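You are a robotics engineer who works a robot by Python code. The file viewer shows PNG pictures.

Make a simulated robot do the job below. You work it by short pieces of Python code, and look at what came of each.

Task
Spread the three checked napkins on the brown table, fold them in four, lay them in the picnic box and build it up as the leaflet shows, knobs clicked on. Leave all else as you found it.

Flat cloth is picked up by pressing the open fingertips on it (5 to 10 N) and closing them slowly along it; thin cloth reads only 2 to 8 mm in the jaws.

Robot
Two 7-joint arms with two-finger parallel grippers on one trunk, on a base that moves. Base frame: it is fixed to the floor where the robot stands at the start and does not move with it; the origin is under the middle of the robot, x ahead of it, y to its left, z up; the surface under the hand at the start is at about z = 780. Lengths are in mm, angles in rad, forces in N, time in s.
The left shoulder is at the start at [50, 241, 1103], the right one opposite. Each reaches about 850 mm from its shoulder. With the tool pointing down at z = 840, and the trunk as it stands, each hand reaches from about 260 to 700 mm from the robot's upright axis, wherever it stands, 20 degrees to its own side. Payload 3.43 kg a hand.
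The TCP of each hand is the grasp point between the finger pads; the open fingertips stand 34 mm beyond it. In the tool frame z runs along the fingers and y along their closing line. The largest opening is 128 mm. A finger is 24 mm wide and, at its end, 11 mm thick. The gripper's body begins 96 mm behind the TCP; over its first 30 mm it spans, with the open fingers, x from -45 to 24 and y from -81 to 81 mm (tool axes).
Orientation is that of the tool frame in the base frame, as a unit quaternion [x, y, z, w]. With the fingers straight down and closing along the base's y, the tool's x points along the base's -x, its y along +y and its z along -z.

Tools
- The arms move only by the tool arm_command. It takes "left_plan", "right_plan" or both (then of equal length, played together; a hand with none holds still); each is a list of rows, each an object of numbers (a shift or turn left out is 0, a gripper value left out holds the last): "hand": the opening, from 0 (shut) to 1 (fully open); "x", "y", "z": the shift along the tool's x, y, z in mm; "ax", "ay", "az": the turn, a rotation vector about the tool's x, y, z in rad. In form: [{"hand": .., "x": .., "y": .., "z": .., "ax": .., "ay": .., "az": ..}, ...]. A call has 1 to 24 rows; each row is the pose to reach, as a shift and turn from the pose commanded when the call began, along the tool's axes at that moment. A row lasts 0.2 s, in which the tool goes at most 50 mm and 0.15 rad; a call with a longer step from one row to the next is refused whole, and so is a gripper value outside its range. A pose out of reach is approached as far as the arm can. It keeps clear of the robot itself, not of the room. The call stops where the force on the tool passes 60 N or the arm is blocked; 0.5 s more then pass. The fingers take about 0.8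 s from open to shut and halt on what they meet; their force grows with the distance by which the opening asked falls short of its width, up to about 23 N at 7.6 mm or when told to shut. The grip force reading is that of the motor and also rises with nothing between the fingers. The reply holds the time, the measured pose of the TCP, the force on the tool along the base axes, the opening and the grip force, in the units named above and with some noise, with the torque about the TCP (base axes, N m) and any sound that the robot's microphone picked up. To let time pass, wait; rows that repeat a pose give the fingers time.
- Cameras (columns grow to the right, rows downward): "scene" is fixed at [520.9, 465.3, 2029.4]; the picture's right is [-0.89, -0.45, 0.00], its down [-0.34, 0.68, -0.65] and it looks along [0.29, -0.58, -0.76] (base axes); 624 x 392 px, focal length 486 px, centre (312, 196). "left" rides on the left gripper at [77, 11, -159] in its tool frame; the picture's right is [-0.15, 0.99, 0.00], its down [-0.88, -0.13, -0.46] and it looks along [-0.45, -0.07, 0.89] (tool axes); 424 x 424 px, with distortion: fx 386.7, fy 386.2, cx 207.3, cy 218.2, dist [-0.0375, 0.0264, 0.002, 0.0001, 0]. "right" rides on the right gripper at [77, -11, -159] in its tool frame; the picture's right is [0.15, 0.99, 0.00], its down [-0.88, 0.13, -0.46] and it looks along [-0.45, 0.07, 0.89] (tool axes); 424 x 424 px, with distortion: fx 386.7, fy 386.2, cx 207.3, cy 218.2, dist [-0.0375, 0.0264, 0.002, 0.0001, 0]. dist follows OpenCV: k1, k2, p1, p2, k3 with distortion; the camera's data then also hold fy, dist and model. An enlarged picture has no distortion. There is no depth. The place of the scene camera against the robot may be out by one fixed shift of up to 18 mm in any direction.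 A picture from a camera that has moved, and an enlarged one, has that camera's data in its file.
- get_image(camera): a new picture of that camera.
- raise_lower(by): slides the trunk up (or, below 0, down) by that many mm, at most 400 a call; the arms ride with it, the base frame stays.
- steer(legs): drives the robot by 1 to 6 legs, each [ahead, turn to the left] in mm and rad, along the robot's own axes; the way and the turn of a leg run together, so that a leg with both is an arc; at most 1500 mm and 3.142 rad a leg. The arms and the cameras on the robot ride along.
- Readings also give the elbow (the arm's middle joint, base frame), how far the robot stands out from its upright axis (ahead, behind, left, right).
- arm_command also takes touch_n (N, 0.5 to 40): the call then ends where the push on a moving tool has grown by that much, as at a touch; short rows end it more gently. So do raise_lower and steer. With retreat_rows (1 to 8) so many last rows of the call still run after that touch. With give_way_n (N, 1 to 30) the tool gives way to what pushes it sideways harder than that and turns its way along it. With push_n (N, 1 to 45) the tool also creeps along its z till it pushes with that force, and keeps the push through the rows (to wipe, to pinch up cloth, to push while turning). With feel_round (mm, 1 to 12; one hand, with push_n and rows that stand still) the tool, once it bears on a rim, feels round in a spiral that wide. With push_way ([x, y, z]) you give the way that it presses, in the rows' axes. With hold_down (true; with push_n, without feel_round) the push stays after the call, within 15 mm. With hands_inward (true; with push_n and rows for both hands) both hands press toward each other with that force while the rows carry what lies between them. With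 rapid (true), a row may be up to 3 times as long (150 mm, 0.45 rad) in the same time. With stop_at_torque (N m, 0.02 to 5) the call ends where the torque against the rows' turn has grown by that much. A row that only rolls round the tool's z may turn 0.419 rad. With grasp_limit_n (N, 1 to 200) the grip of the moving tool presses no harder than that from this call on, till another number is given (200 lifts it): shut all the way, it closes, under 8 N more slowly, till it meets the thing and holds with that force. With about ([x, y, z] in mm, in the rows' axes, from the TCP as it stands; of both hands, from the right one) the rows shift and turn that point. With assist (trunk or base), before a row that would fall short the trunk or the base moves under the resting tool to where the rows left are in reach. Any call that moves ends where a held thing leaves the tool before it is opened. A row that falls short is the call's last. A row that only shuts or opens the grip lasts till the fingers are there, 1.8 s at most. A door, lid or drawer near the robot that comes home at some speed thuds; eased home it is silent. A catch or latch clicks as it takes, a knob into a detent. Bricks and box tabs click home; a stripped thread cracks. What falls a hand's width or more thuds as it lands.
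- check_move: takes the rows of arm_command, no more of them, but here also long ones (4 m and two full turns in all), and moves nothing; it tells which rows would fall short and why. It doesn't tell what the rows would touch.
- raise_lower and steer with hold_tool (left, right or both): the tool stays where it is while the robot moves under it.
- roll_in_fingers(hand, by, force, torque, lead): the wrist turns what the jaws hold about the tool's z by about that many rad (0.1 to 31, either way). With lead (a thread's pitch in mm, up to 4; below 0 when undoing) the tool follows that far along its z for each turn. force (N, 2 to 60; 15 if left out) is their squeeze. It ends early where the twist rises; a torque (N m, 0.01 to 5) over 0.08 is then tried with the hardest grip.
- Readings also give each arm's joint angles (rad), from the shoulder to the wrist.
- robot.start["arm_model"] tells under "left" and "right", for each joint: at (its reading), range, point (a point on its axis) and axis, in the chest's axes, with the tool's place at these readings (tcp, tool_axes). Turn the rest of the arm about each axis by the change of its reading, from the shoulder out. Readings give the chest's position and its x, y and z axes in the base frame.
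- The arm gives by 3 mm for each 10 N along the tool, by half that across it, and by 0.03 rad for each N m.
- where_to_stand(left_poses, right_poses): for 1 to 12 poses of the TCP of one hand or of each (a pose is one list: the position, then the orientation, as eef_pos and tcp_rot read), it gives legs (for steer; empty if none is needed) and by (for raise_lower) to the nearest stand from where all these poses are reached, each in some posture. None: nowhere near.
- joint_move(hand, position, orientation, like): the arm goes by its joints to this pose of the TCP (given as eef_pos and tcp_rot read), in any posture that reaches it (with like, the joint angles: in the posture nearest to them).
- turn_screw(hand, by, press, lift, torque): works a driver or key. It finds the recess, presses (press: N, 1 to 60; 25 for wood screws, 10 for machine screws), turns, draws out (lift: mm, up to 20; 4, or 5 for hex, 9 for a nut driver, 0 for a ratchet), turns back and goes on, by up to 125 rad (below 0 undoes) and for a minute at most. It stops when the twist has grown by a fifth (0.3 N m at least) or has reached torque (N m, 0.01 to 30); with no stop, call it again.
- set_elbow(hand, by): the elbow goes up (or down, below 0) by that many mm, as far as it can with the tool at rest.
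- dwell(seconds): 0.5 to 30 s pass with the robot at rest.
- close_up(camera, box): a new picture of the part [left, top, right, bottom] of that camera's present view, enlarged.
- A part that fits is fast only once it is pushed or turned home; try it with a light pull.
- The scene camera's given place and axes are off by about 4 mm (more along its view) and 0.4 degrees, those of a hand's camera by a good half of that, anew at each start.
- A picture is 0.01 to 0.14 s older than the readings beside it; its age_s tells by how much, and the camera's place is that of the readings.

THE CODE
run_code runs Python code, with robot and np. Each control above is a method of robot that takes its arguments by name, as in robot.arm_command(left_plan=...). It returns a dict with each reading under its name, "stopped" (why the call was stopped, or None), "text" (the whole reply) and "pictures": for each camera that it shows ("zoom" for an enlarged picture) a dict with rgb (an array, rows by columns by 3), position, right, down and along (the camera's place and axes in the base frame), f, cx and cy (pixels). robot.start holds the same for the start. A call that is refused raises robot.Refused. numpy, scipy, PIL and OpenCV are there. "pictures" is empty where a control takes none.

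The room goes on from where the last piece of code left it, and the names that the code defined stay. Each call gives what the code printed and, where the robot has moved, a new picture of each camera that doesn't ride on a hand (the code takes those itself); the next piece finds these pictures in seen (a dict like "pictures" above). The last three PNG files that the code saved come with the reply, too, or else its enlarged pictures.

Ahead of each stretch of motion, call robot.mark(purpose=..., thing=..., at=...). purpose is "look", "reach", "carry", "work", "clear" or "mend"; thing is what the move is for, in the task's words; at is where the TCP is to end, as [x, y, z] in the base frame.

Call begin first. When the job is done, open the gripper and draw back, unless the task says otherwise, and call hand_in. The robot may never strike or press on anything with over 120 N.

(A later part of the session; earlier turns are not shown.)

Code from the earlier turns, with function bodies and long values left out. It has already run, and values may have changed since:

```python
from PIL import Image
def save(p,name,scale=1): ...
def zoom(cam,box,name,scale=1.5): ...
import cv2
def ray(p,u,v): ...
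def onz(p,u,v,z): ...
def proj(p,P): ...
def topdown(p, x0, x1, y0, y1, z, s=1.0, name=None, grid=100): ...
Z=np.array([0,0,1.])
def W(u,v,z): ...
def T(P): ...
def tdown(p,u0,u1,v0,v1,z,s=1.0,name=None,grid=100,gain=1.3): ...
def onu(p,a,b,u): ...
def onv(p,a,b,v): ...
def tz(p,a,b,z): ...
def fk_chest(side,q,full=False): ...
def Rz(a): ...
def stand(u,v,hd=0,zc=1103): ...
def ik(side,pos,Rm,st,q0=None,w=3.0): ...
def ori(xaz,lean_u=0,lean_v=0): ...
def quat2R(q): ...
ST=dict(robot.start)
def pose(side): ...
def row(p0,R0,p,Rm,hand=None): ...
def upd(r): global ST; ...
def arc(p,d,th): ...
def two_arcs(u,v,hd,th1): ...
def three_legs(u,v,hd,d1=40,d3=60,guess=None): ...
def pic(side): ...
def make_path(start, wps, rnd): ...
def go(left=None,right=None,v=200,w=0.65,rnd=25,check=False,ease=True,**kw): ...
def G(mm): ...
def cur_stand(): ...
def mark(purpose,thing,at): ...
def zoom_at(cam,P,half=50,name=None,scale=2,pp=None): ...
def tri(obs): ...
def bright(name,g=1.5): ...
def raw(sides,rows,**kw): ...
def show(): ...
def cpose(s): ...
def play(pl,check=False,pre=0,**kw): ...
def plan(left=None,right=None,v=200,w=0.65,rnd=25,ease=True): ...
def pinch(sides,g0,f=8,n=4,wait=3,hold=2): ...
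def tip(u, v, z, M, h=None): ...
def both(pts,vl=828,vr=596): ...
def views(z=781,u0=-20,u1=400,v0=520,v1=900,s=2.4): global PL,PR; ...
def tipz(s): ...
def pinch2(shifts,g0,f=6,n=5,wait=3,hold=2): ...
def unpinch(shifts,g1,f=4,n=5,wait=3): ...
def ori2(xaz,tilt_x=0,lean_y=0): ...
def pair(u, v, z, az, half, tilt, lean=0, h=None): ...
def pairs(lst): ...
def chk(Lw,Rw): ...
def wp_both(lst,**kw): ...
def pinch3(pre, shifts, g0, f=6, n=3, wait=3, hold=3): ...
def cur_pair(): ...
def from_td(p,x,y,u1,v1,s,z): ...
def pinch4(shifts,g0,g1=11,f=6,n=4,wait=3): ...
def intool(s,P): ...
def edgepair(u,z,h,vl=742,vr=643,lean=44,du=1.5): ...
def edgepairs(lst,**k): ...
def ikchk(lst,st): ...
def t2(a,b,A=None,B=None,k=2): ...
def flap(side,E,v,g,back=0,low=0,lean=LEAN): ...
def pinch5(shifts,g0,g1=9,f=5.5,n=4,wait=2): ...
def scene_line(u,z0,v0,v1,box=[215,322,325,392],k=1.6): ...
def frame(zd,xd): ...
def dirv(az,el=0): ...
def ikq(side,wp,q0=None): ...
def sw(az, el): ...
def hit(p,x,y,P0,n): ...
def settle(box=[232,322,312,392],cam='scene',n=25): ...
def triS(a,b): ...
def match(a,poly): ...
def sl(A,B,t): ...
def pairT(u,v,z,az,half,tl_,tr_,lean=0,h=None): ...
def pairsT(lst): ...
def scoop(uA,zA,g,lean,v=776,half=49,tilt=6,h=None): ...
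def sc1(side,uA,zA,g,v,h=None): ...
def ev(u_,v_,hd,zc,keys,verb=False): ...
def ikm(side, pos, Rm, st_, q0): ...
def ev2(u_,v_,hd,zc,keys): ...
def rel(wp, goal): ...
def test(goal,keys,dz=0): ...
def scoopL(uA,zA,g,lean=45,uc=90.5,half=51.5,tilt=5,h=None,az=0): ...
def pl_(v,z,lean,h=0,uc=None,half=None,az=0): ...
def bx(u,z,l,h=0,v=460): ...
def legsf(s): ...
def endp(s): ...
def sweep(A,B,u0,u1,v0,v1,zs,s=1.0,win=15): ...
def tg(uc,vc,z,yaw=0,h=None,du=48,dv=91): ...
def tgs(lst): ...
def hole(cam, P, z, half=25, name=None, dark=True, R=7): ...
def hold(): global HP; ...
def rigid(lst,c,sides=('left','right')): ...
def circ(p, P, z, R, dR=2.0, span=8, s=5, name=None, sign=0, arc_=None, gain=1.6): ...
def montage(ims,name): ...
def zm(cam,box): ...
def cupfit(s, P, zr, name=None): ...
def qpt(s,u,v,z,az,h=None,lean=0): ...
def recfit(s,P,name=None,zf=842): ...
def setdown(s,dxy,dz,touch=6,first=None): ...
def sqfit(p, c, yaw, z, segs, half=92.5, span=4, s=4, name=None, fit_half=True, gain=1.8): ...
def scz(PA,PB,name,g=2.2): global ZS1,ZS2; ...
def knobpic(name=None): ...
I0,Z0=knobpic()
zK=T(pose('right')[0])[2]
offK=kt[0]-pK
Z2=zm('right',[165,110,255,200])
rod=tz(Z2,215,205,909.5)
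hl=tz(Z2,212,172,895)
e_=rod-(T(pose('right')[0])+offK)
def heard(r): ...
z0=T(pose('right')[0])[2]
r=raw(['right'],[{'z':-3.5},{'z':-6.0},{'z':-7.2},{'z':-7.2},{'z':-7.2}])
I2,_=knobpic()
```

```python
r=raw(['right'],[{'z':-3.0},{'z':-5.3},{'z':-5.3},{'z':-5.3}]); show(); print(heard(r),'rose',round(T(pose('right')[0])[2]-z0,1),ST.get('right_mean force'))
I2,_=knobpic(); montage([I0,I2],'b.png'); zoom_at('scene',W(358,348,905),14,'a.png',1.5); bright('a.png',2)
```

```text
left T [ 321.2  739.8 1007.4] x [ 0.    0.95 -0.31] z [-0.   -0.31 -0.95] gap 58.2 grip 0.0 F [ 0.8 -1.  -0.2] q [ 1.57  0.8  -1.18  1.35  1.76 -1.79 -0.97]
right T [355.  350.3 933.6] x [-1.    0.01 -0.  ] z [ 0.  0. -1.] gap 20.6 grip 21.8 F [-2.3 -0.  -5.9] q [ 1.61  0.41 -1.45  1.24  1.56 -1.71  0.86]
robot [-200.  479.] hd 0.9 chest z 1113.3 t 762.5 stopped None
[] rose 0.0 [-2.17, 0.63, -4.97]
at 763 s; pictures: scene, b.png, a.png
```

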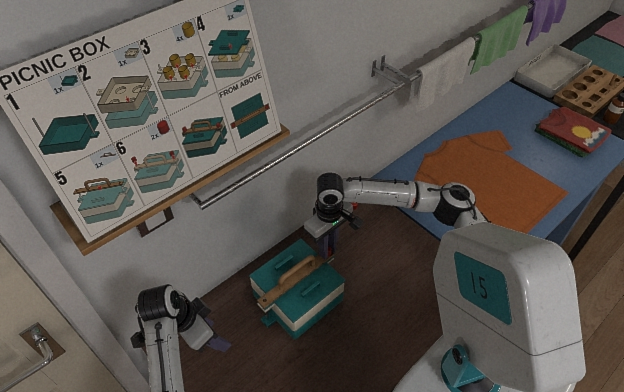

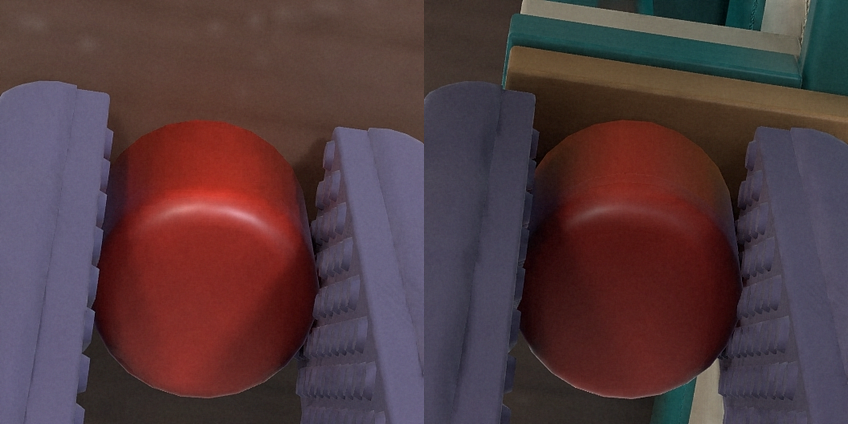

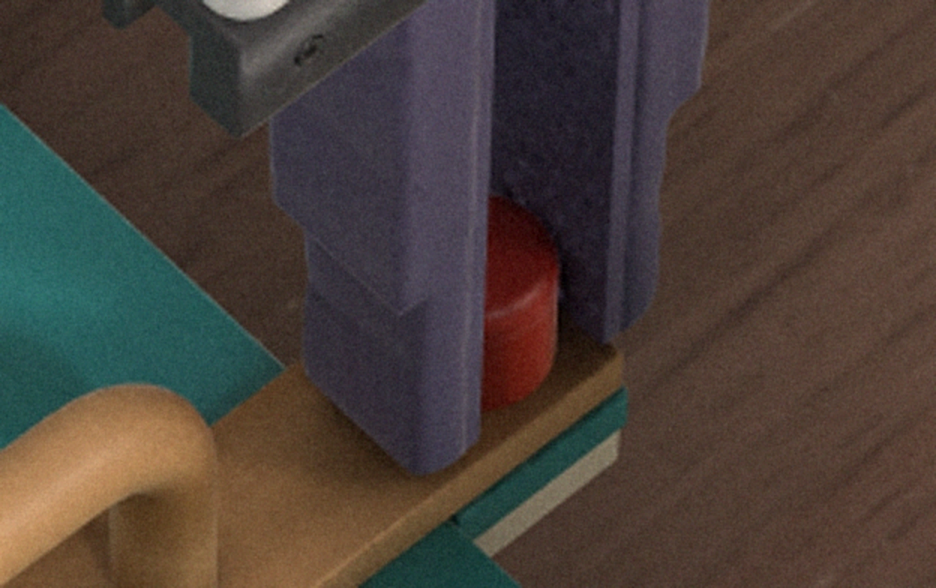

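```python
mark('clear','knob',W(356,350,975))
r=raw(['right'],[{'z':2.0,'hand':G(27)},{'z':1.0,'hand':G(34)},{'z':-4.0,'hand':G(36)}],grasp_limit_n=200)
Rw=[qpt('right',356,349,935,-180,G(38)),qpt('right',385,300,935,-180,G(40),4),qpt('right',478,115,860,-180,G(42),12),qpt('right',487,102.7,825,-180,G(42),12)]
print(chk(None,Rw+[qpt('right',487.3,102.7,784,-180,G(34),12)])); mark('reach','knob',Rw[-1][0]-Z*41)
r=go(None,Rw,v=[120,200,220,110],rnd=10); show()
PR=pic('right'); zp=zoom_at('right',W(486,104,792),34,None,1,PR)
kt=circ(zp,(485.3,104),800,10.5,0.5,span=3,s=8,sign=-1,arc_=[(-100,100)]); I1=circ.I; print(kt)
montage([I1,tdown(zp,465,505,84,124,780,8,None,10,2)],'a.png'); zoom_at('scene',W(358,348,905),14,'b.png',1.5); bright('b.png',2)
```

```text
every row is in reach
left T [ 321.   739.8 1007.4] x [ 0.    0.95 -0.31] z [-0.   -0.31 -0.95] gap 58.2 grip 0.0 F [ 0.3 -1.9 -0.7] q [ 1.57  0.8  -1.18  1.36  1.76 -1.78 -0.97]
right T [479.8 103.3 857.5] x [-0.98 -0.   -0.2 ] z [ 0.2   0.   -0.98] gap 42.6 grip 0.1 F [-0.7  1.  -2. ] q [ 1.47  0.51 -1.38  0.55  1.4  -1.36  0.04]
robot [-200.  479.] hd 0.9 chest z 1117.4 t 766.2 stopped None
(array([485.39, 103.67, 800.  ]), np.float64(10.52))
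at 766 s; pictures: scene, a.png, b.png
```

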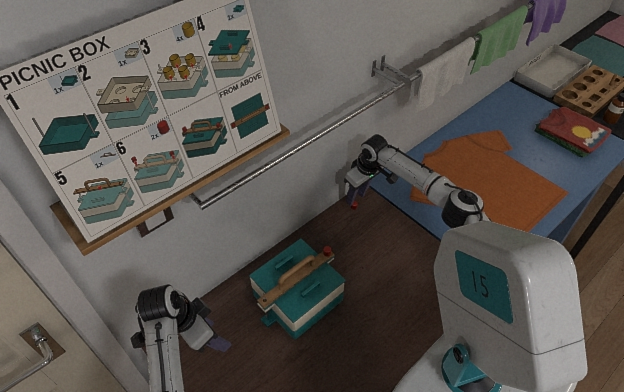

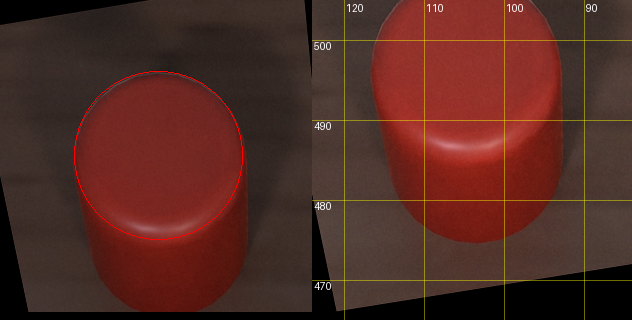

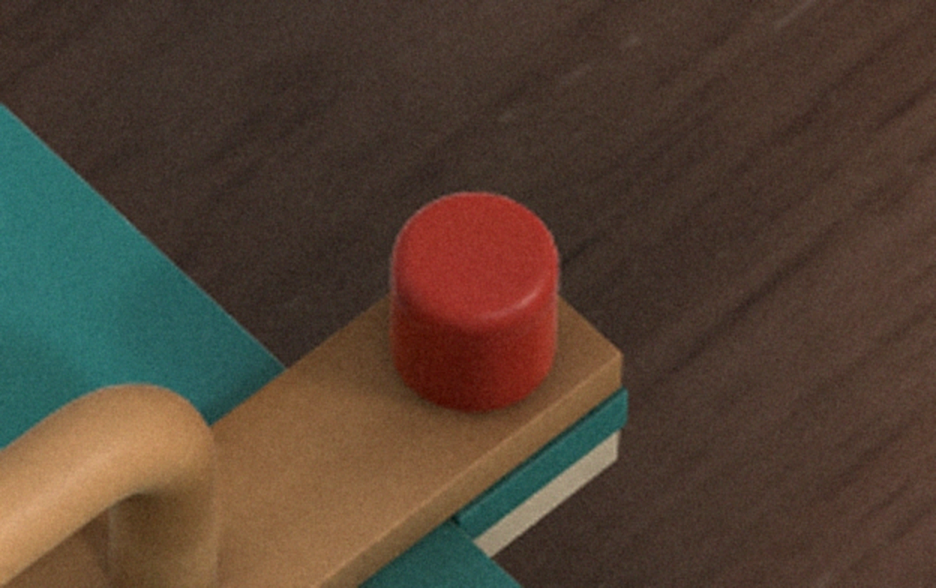

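```python
r=go(None,[qpt('right',487.3,102.6,800,-180,G(38),12),qpt('right',487.3,102.6,784.3,-180,G(32),12)],v=[80,50],rnd=3)
r=raw(['right'],[{'hand':0.0}],grasp_limit_n=11); show()
I0,Z0=knobpic(); pK=T(pose('right')[0]); zK=pK[2]
mark('carry','knob',W(352,570,935))
r=go(None,[qpt('right',482,112,826,-180,None,12)],v=90); show()
I1,Z1=knobpic(); montage([I0,I1],'a.png')
kt=circ(Z0,(485.4,103.7),800,10.5,0.3,span=2.5,s=8,sign=-1,arc_=[(-60,60)]); print(kt); tdown(Z0,465,505,84,124,780,10,'b.png',5,2)
```

```text
left T [ 321.   739.8 1007.3] x [ 0.    0.95 -0.31] z [-0.   -0.31 -0.95] gap 58.2 grip 0.0 F [ 0.1 -2.  -0.7] q [ 1.57  0.8  -1.18  1.36  1.76 -1.78 -0.97]
right T [480.4 102.9 817.7] x [-0.98 -0.   -0.21] z [ 0.21 -0.01 -0.98] gap 21.5 grip 10.8 F [-0.4  1.3 -0.8] q [ 1.4   0.49 -1.37  0.52  1.38 -1.29  0.03]
robot [-200.  479.] hd 0.9 chest z 1117.3 t 769.5 stopped None
left T [ 321.   739.8 1007.2] x [ 0.    0.95 -0.31] z [-0.   -0.31 -0.95] gap 58.2 grip 0.0 F [ 1.3 -1.4 -0.3] q [ 1.57  0.8  -1.18  1.35  1.76 -1.78 -0.97]
right T [475.2 110.7 860. ] x [-0.98 -0.   -0.21] z [ 0.21  0.   -0.98] gap 21.4 grip 11.2 F [ 0.  -0.3 -1.3] q [ 1.49  0.56 -1.44  0.66  1.44 -1.36  0.11]
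robot [-200.  479.] hd 0.9 chest z 1114.2 t 770.9 stopped None
(array([485.6 , 103.17, 800.  ]), np.float64(10.2))
at 771 s; pictures: scene, a.png, b.png
```

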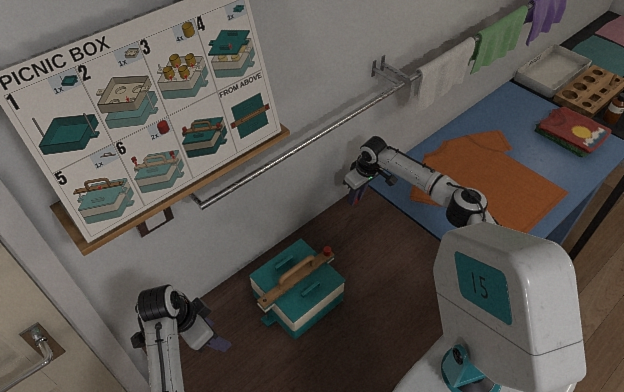

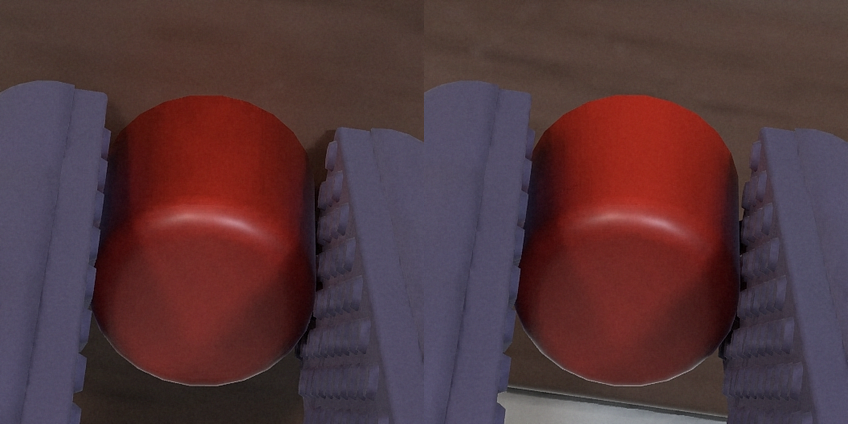

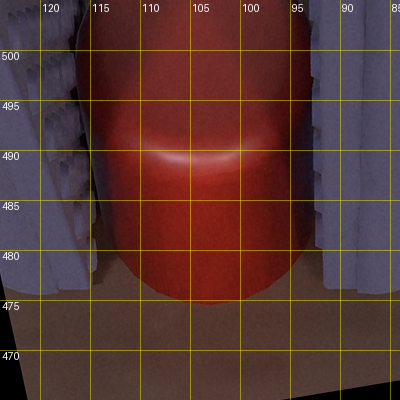

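```python
offK=np.array([485.35,103.2,800])-pK
Rw=[qpt('right',450,250,935,-180,None,12),qpt('right',410,500,962,-180,None,12),qpt('right',362,568,960,-180,None,12),qpt('right',359.5,570.6,945,-180,None,12)]
print(chk(None,Rw+[qpt('right',359.5,570.6,890,-180,None,12)])); r=go(None,Rw,v=[170,190,140,70],rnd=12); show()
PR=pic('right'); Z2=zm('right',[165,100,255,190]); save(Z2,'a.png',2); bright('a.png',1.8); I2,_=knobpic(); montage([I0,I2],'b.png')
```

```text
every row is in reach
left T [ 320.9  739.7 1007.3] x [ 0.    0.95 -0.31] z [-0.   -0.31 -0.95] gap 58.2 grip 0.0 F [ 2.2 -2.8  0. ] q [ 1.57  0.8  -1.18  1.35  1.76 -1.79 -0.97]
right T [352.9 571.  978.5] x [-0.98  0.   -0.21] z [ 0.21  0.   -0.98] gap 21.4 grip 11.7 F [-2.2 -0.4  0.6] q [ 1.71 -0.18 -1.45  0.88  1.44 -1.63  1.06]
robot [-200.  479.] hd 0.9 chest z 1113.4 t 775.0 stopped None
at 775 s; pictures: scene, a.png, b.png
```

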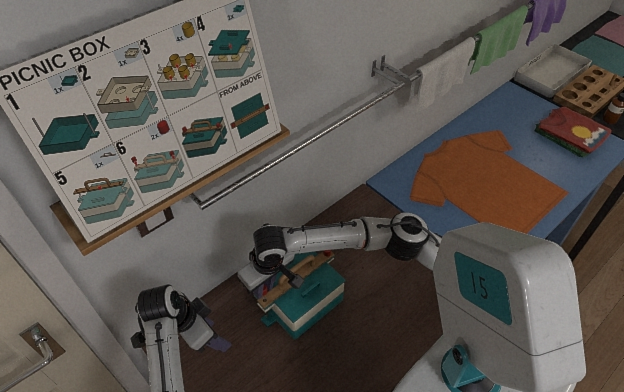

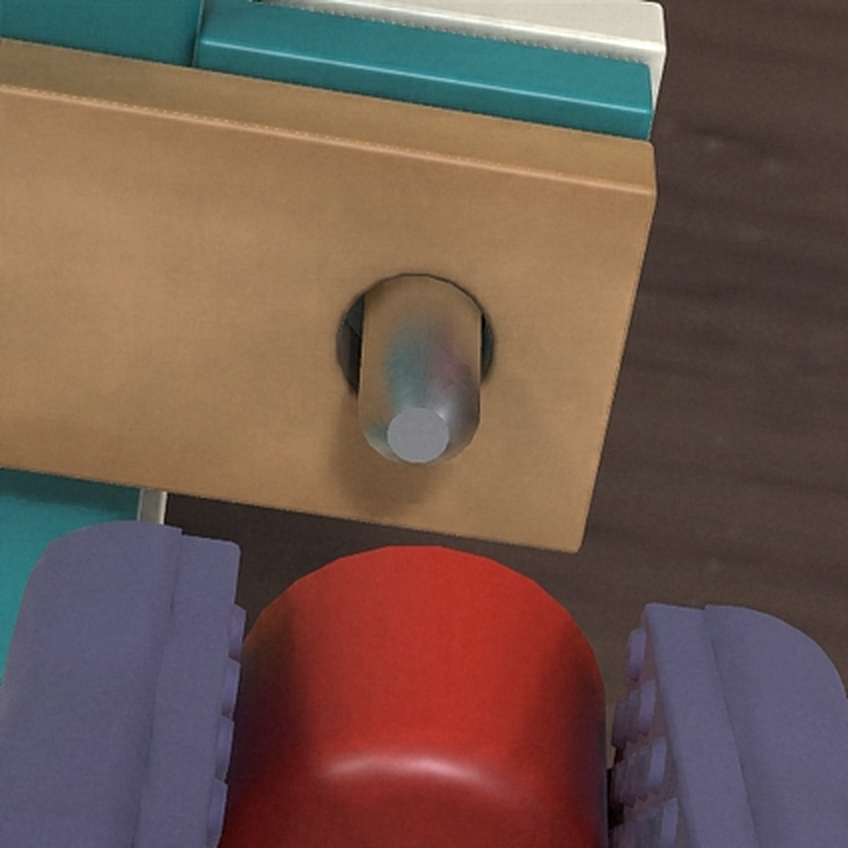

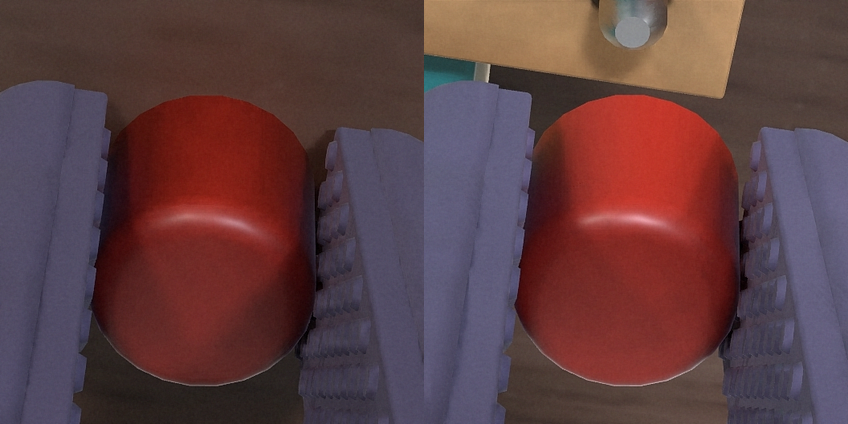

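```python
rod=tz(Z2,209,217.5,909.7); hl=tz(Z2,207.7,172.5,895.7); print('rod',rod.round(2),'hole',hl.round(2))
e_=rod-(T(pose('right')[0])+offK); print(e_)
if np.hypot(*e_[:2])<4:
    dz=780+T(pose('right')[0])[2]-zK-914.5
    hold(); _,Rw=rigid([(e_[0],e_[1],-10),(e_[0],e_[1],-dz)],(0,0),('right',))
    mark('work','knob',Rw[-1][0]-Z*18)
    r=go(None,Rw,v=[80,70],rnd=3); show()
    e2=rod-(T(pose('right')[0])+offK); print(e2)
    r=setdown('right',e2[:2],22,touch=7); show(); print(heard(r)); print('knob bottom z',780+T(pose('right')[0])[2]-zK)
    I2,_=knobpic(); montage([I0,I2],'b.png'); zoom_at('left',W(358,570,905),40,'a.png',1.5); bright('a.png',1.6)
```

```text
rod [356.9  571.01 909.7 ] hole [357.74 570.65 895.7 ]
[ -0.93  -0.29 -51.1 ]
left T [ 321.   739.8 1007.3] x [ 0.    0.95 -0.31] z [-0.   -0.31 -0.95] gap 58.2 grip 0.0 F [ 2.2 -2.9  0. ] q [ 1.57  0.8  -1.18  1.35  1.76 -1.79 -0.97]
right T [352.2 569.9 952.6] x [-0.98  0.   -0.21] z [ 0.21  0.   -0.98] gap 21.4 grip 11.1 F [-1.7 -0.3 -1.1] q [ 1.67 -0.16 -1.47  0.92  1.4  -1.6   1.09]
robot [-200.  479.] hd 0.9 chest z 1113.4 t 776.1 stopped None
[ -0.19   0.85 -25.2 ]
stopped: stopped in row 5 (right hand): the force [] went 16.7 tip z 902.7
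left T [ 320.9  739.7 1007.3] x [ 0.    0.95 -0.31] z [-0.   -0.31 -0.95] gap 58.2 grip 0.0 F [ 1.5 -2.3  0.1] q [ 1.57  0.8  -1.18  1.35  1.76 -1.79 -0.97]
right T [351.8 570.6 935.9] x [-0.98  0.   -0.21] z [ 0.21  0.   -0.98] gap 21.4 grip 11.0 F [ 0.9 -1.2  0. ] q [ 1.64 -0.16 -1.48  0.93  1.38 -1.58  1.1 ]
robot [-200.  479.] hd 0.9 chest z 1113.4 t 777.8 stopped stopped in row 5 (right hand): the force on the tool changed by as much as was asked; the commanded pose now lies on the row's line, as far along as the tool got
[]
knob bottom z 898.2
at 778 s; pictures: scene, b.png, a.png
```

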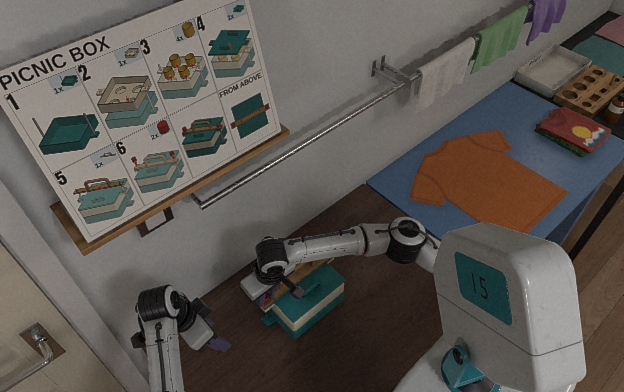

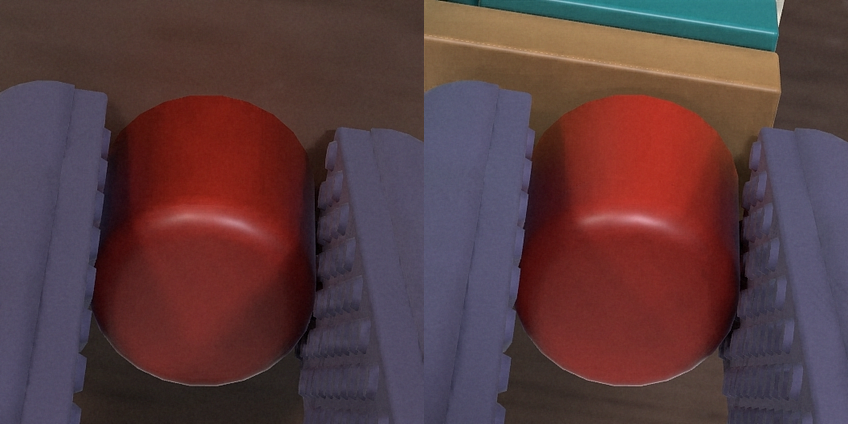

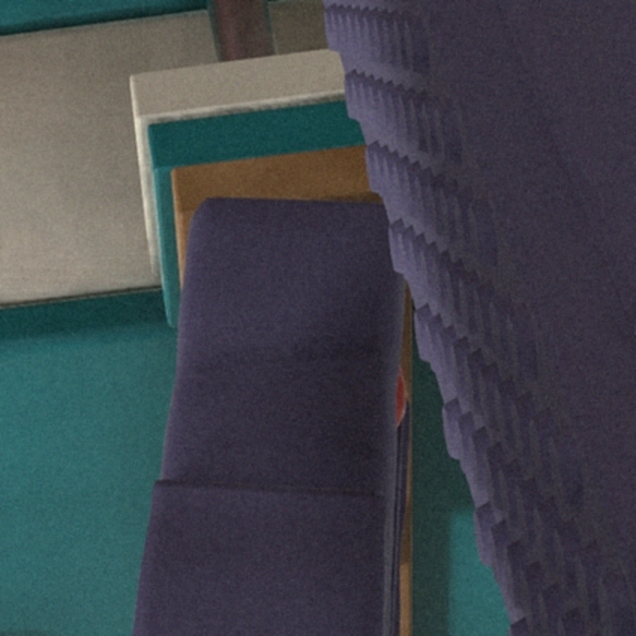

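```python
p0,R0=pose('right'); dn=R0.T@np.array([0,0,-1.])
r=raw(['right'],[{'z':0.0}]*7,push_n=18,push_way=[float(x) for x in dn],grasp_limit_n=22); show(); hd_=heard(r); print(hd_,'knob bottom z',780+T(pose('right')[0])[2]-zK)
if hd_:
    z0=T(pose('right')[0])[2]
    r=raw(['right'],[dict(x=float(-dn[0]*k),y=float(-dn[1]*k),z=float(-dn[2]*k)) for k in (4,8,11,12,12,12)]); show(); print(heard(r),'rose',round(T(pose('right')[0])[2]-z0,1),ST.get('right_mean force'))
I2,_=knobpic(); montage([I0,I2],'b.png')
```

```text
left T [ 319.8  739.3 1008.1] x [ 0.    0.95 -0.31] z [ 0.   -0.31 -0.95] gap 58.2 grip 0.0 F [ 0.6 -1.4  0. ] q [ 1.57  0.8  -1.18  1.35  1.76 -1.79 -0.97]
right T [351.7 570.3 934.1] x [-0.98  0.01 -0.22] z [ 0.22 -0.   -0.98] gap 21.1 grip 22.4 F [-1.5 -4.7 17.2] q [ 1.63 -0.16 -1.48  0.94  1.37 -1.57  1.11]
robot [-200.  479.] hd 0.9 chest z 1113.5 t 779.3 stopped None
['heard: snap'] knob bottom z 896.3999999999999
left T [ 321.3  739.6 1007.6] x [ 0.    0.95 -0.31] z [-0.   -0.31 -0.95] gap 58.2 grip 0.1 F [ 0.7 -1.3 -0.2] q [ 1.57  0.8  -1.18  1.35  1.76 -1.79 -0.97]
right T [352.  570.3 934.2] x [-0.98  0.01 -0.21] z [ 0.21  0.   -0.98] gap 21.1 grip 22.4 F [-1.1 -3.2 -4.7] q [ 1.63 -0.16 -1.47  0.93  1.38 -1.58  1.1 ]
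robot [-200.  479.] hd 0.9 chest z 1113.3 t 780.6 stopped None
[] rose 0.1 [-2.33, -2.52, -4.96]
at 781 s; pictures: scene, b.png
```

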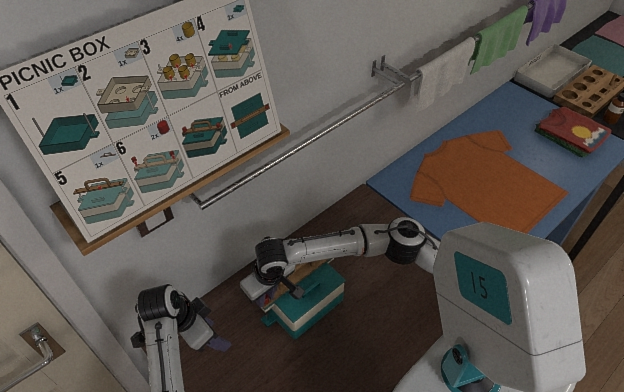

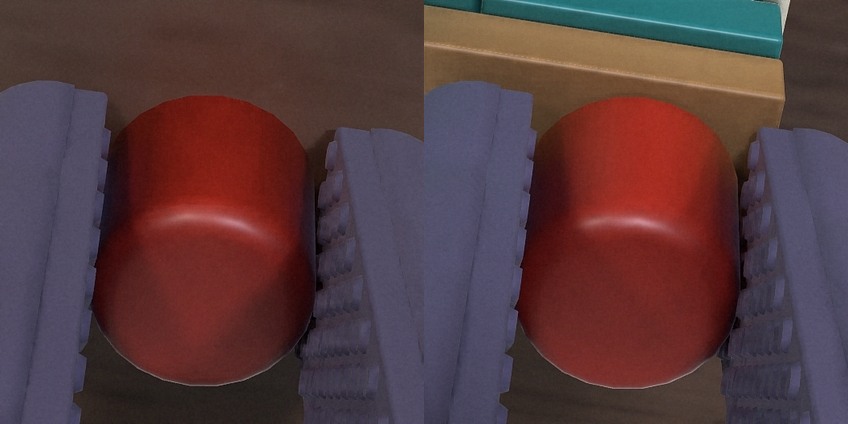

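```python
mark('clear','knob',W(220,250,1010))
mk=lambda k,h: dict(x=float(dn[0]*k),y=float(dn[1]*k),z=float(dn[2]*k),hand=G(h))
r=raw(['right'],[mk(2,27),mk(1,33),mk(-4,34)],grasp_limit_n=200)
Rw=[qpt('right',355,570,970,-180,G(36),12),qpt('right',275,470,985,-172,G(80),9),qpt('right',215,270,975,-160,1.0,6)]
Lw=[tip(305,733,978,ori2(90,18,2),G(70)),tip(260,738,978,ori2(90,14,4),G(100)),tip(215,742,975,ori2(90,10,6),1.0)]
print(chk(Lw,Rw)); r=go(Lw,Rw,v=[120,200,220],rnd=12); show()
PL=pic('left'); PR=pic('right')
zoom_at('scene',W(358,460,880),48,'a.png',2); bright('a.png',1.5); save(PR,'b.png',2); bright('b.png',1.5); PSn=pic('scene'); save(PSn,'c.png',2)
```

```text
every row is in reach
left T [ 211.8  748.2 1008.4] x [ 0.02  0.98 -0.18] z [ 0.1  -0.18 -0.98] gap 126.2 grip 0.1 F [ 0.5 -1.8  0.1] q [ 1.56  1.09 -1.13  1.96  1.77 -1.77 -0.69]
right T [ 210.   269.6 1008. ] x [-0.93 -0.34 -0.1 ] z [ 0.1   0.01 -0.99] gap 128.0 grip 0.2 F [-0.6  0.7 -0.9] q [ 1.77  0.9  -1.36  2.01  1.74 -1.79  0.8 ]
robot [-200.  479.] hd 0.9 chest z 1113.5 t 784.6 stopped None
at 785 s; pictures: scene, a.png, b.png, c.png
```

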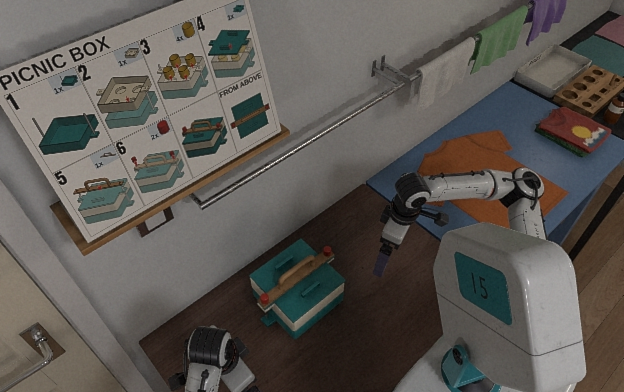

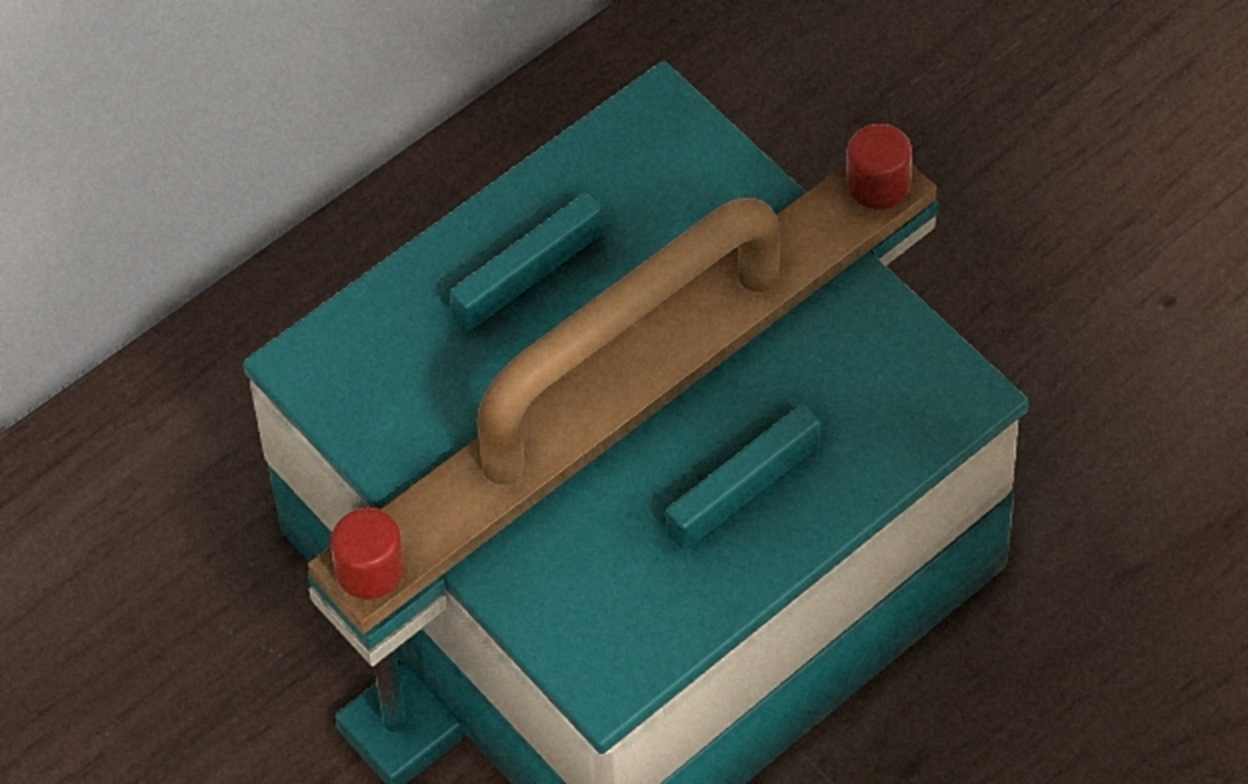

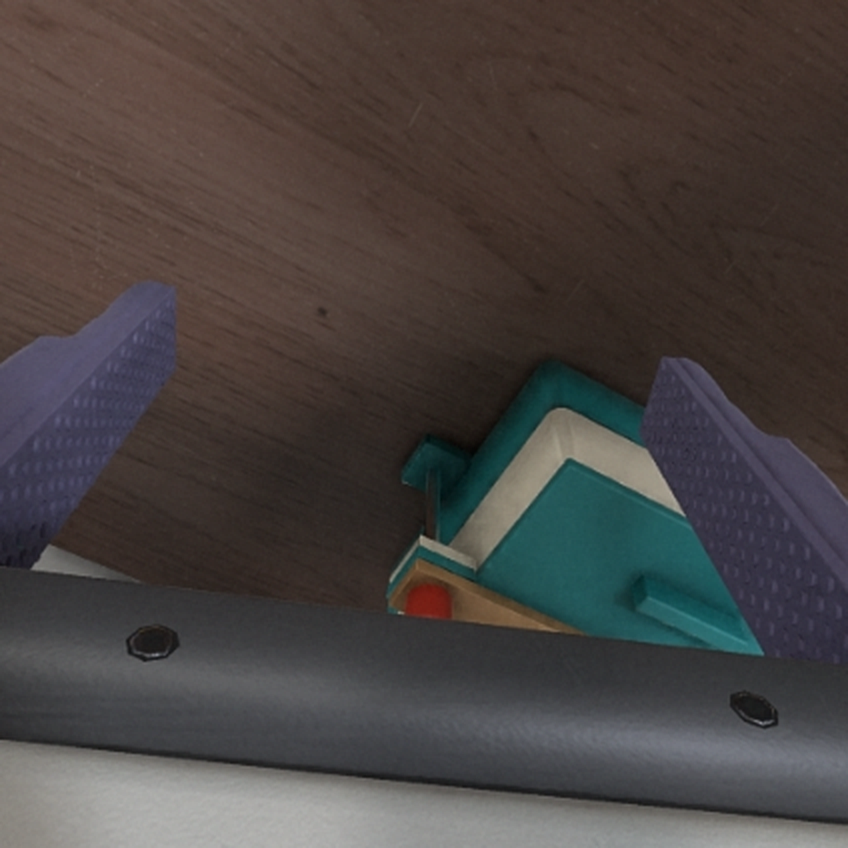

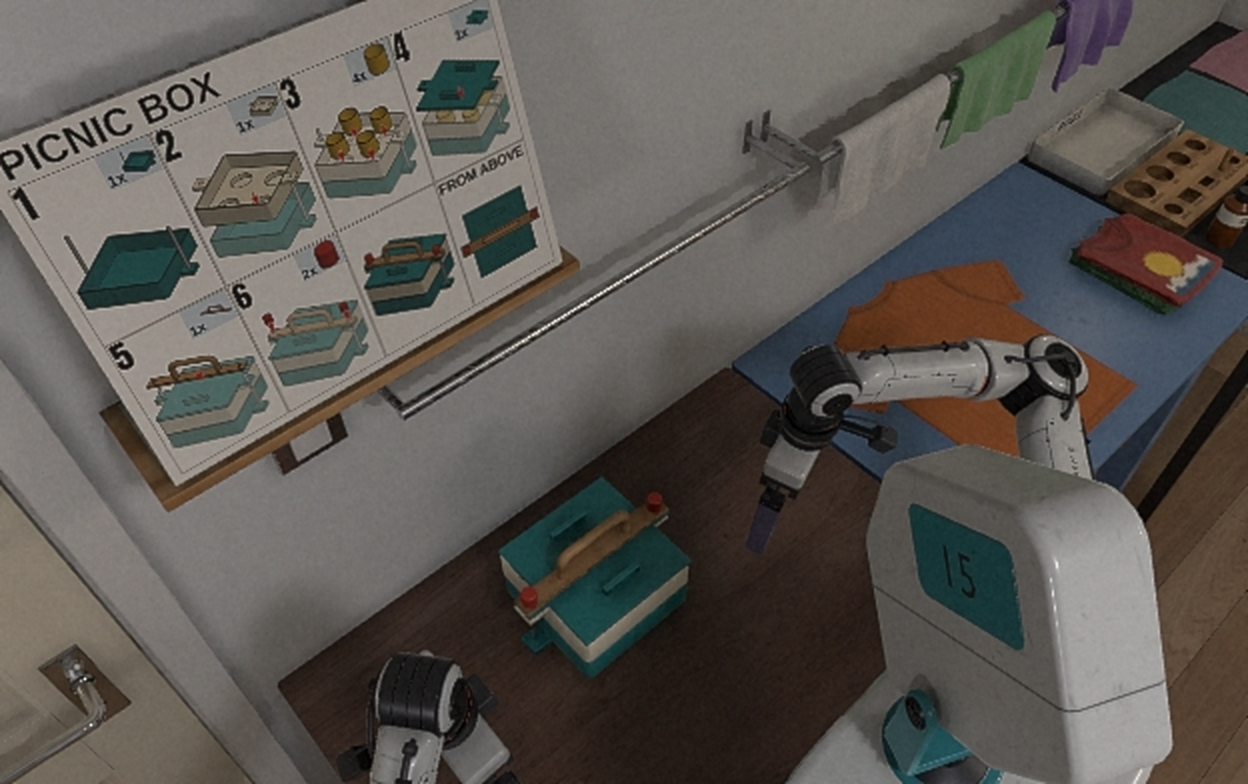

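```python
A=np.asarray(robot.start['pictures']['scene']['rgb']).astype(np.uint8); B=np.asarray(PSn['rgb']).astype(np.uint8)
D=np.abs(cv2.GaussianBlur(A.astype(float),(5,5),0)-cv2.GaussianBlur(B.astype(float),(5,5),0)).max(2)
Image.fromarray(A).resize((1248,784)).save('a.png'); Image.fromarray(np.clip(D*5,0,255).astype(np.uint8)).resize((1248,784)).save('b.png')
```

```text
at 785 s; pictures: a.png, b.png
```

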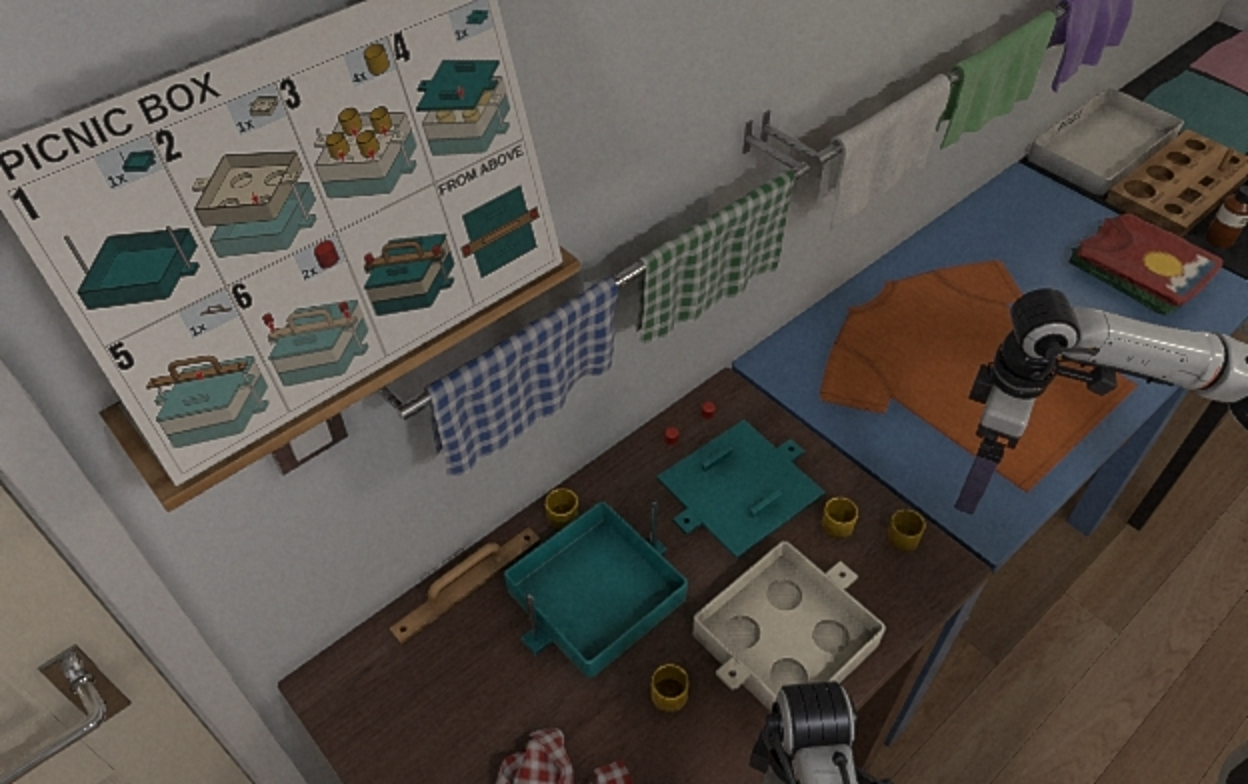

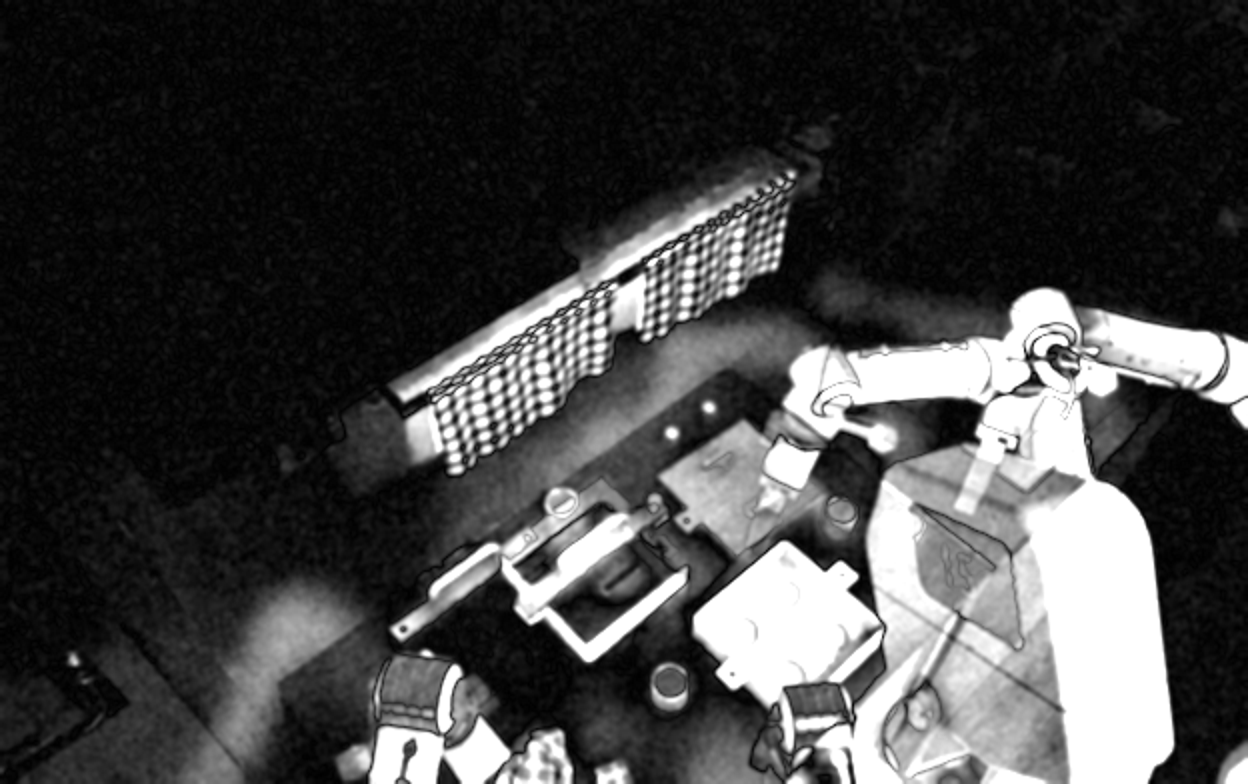

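Request:
hand_in()

```text
Handed in.
```

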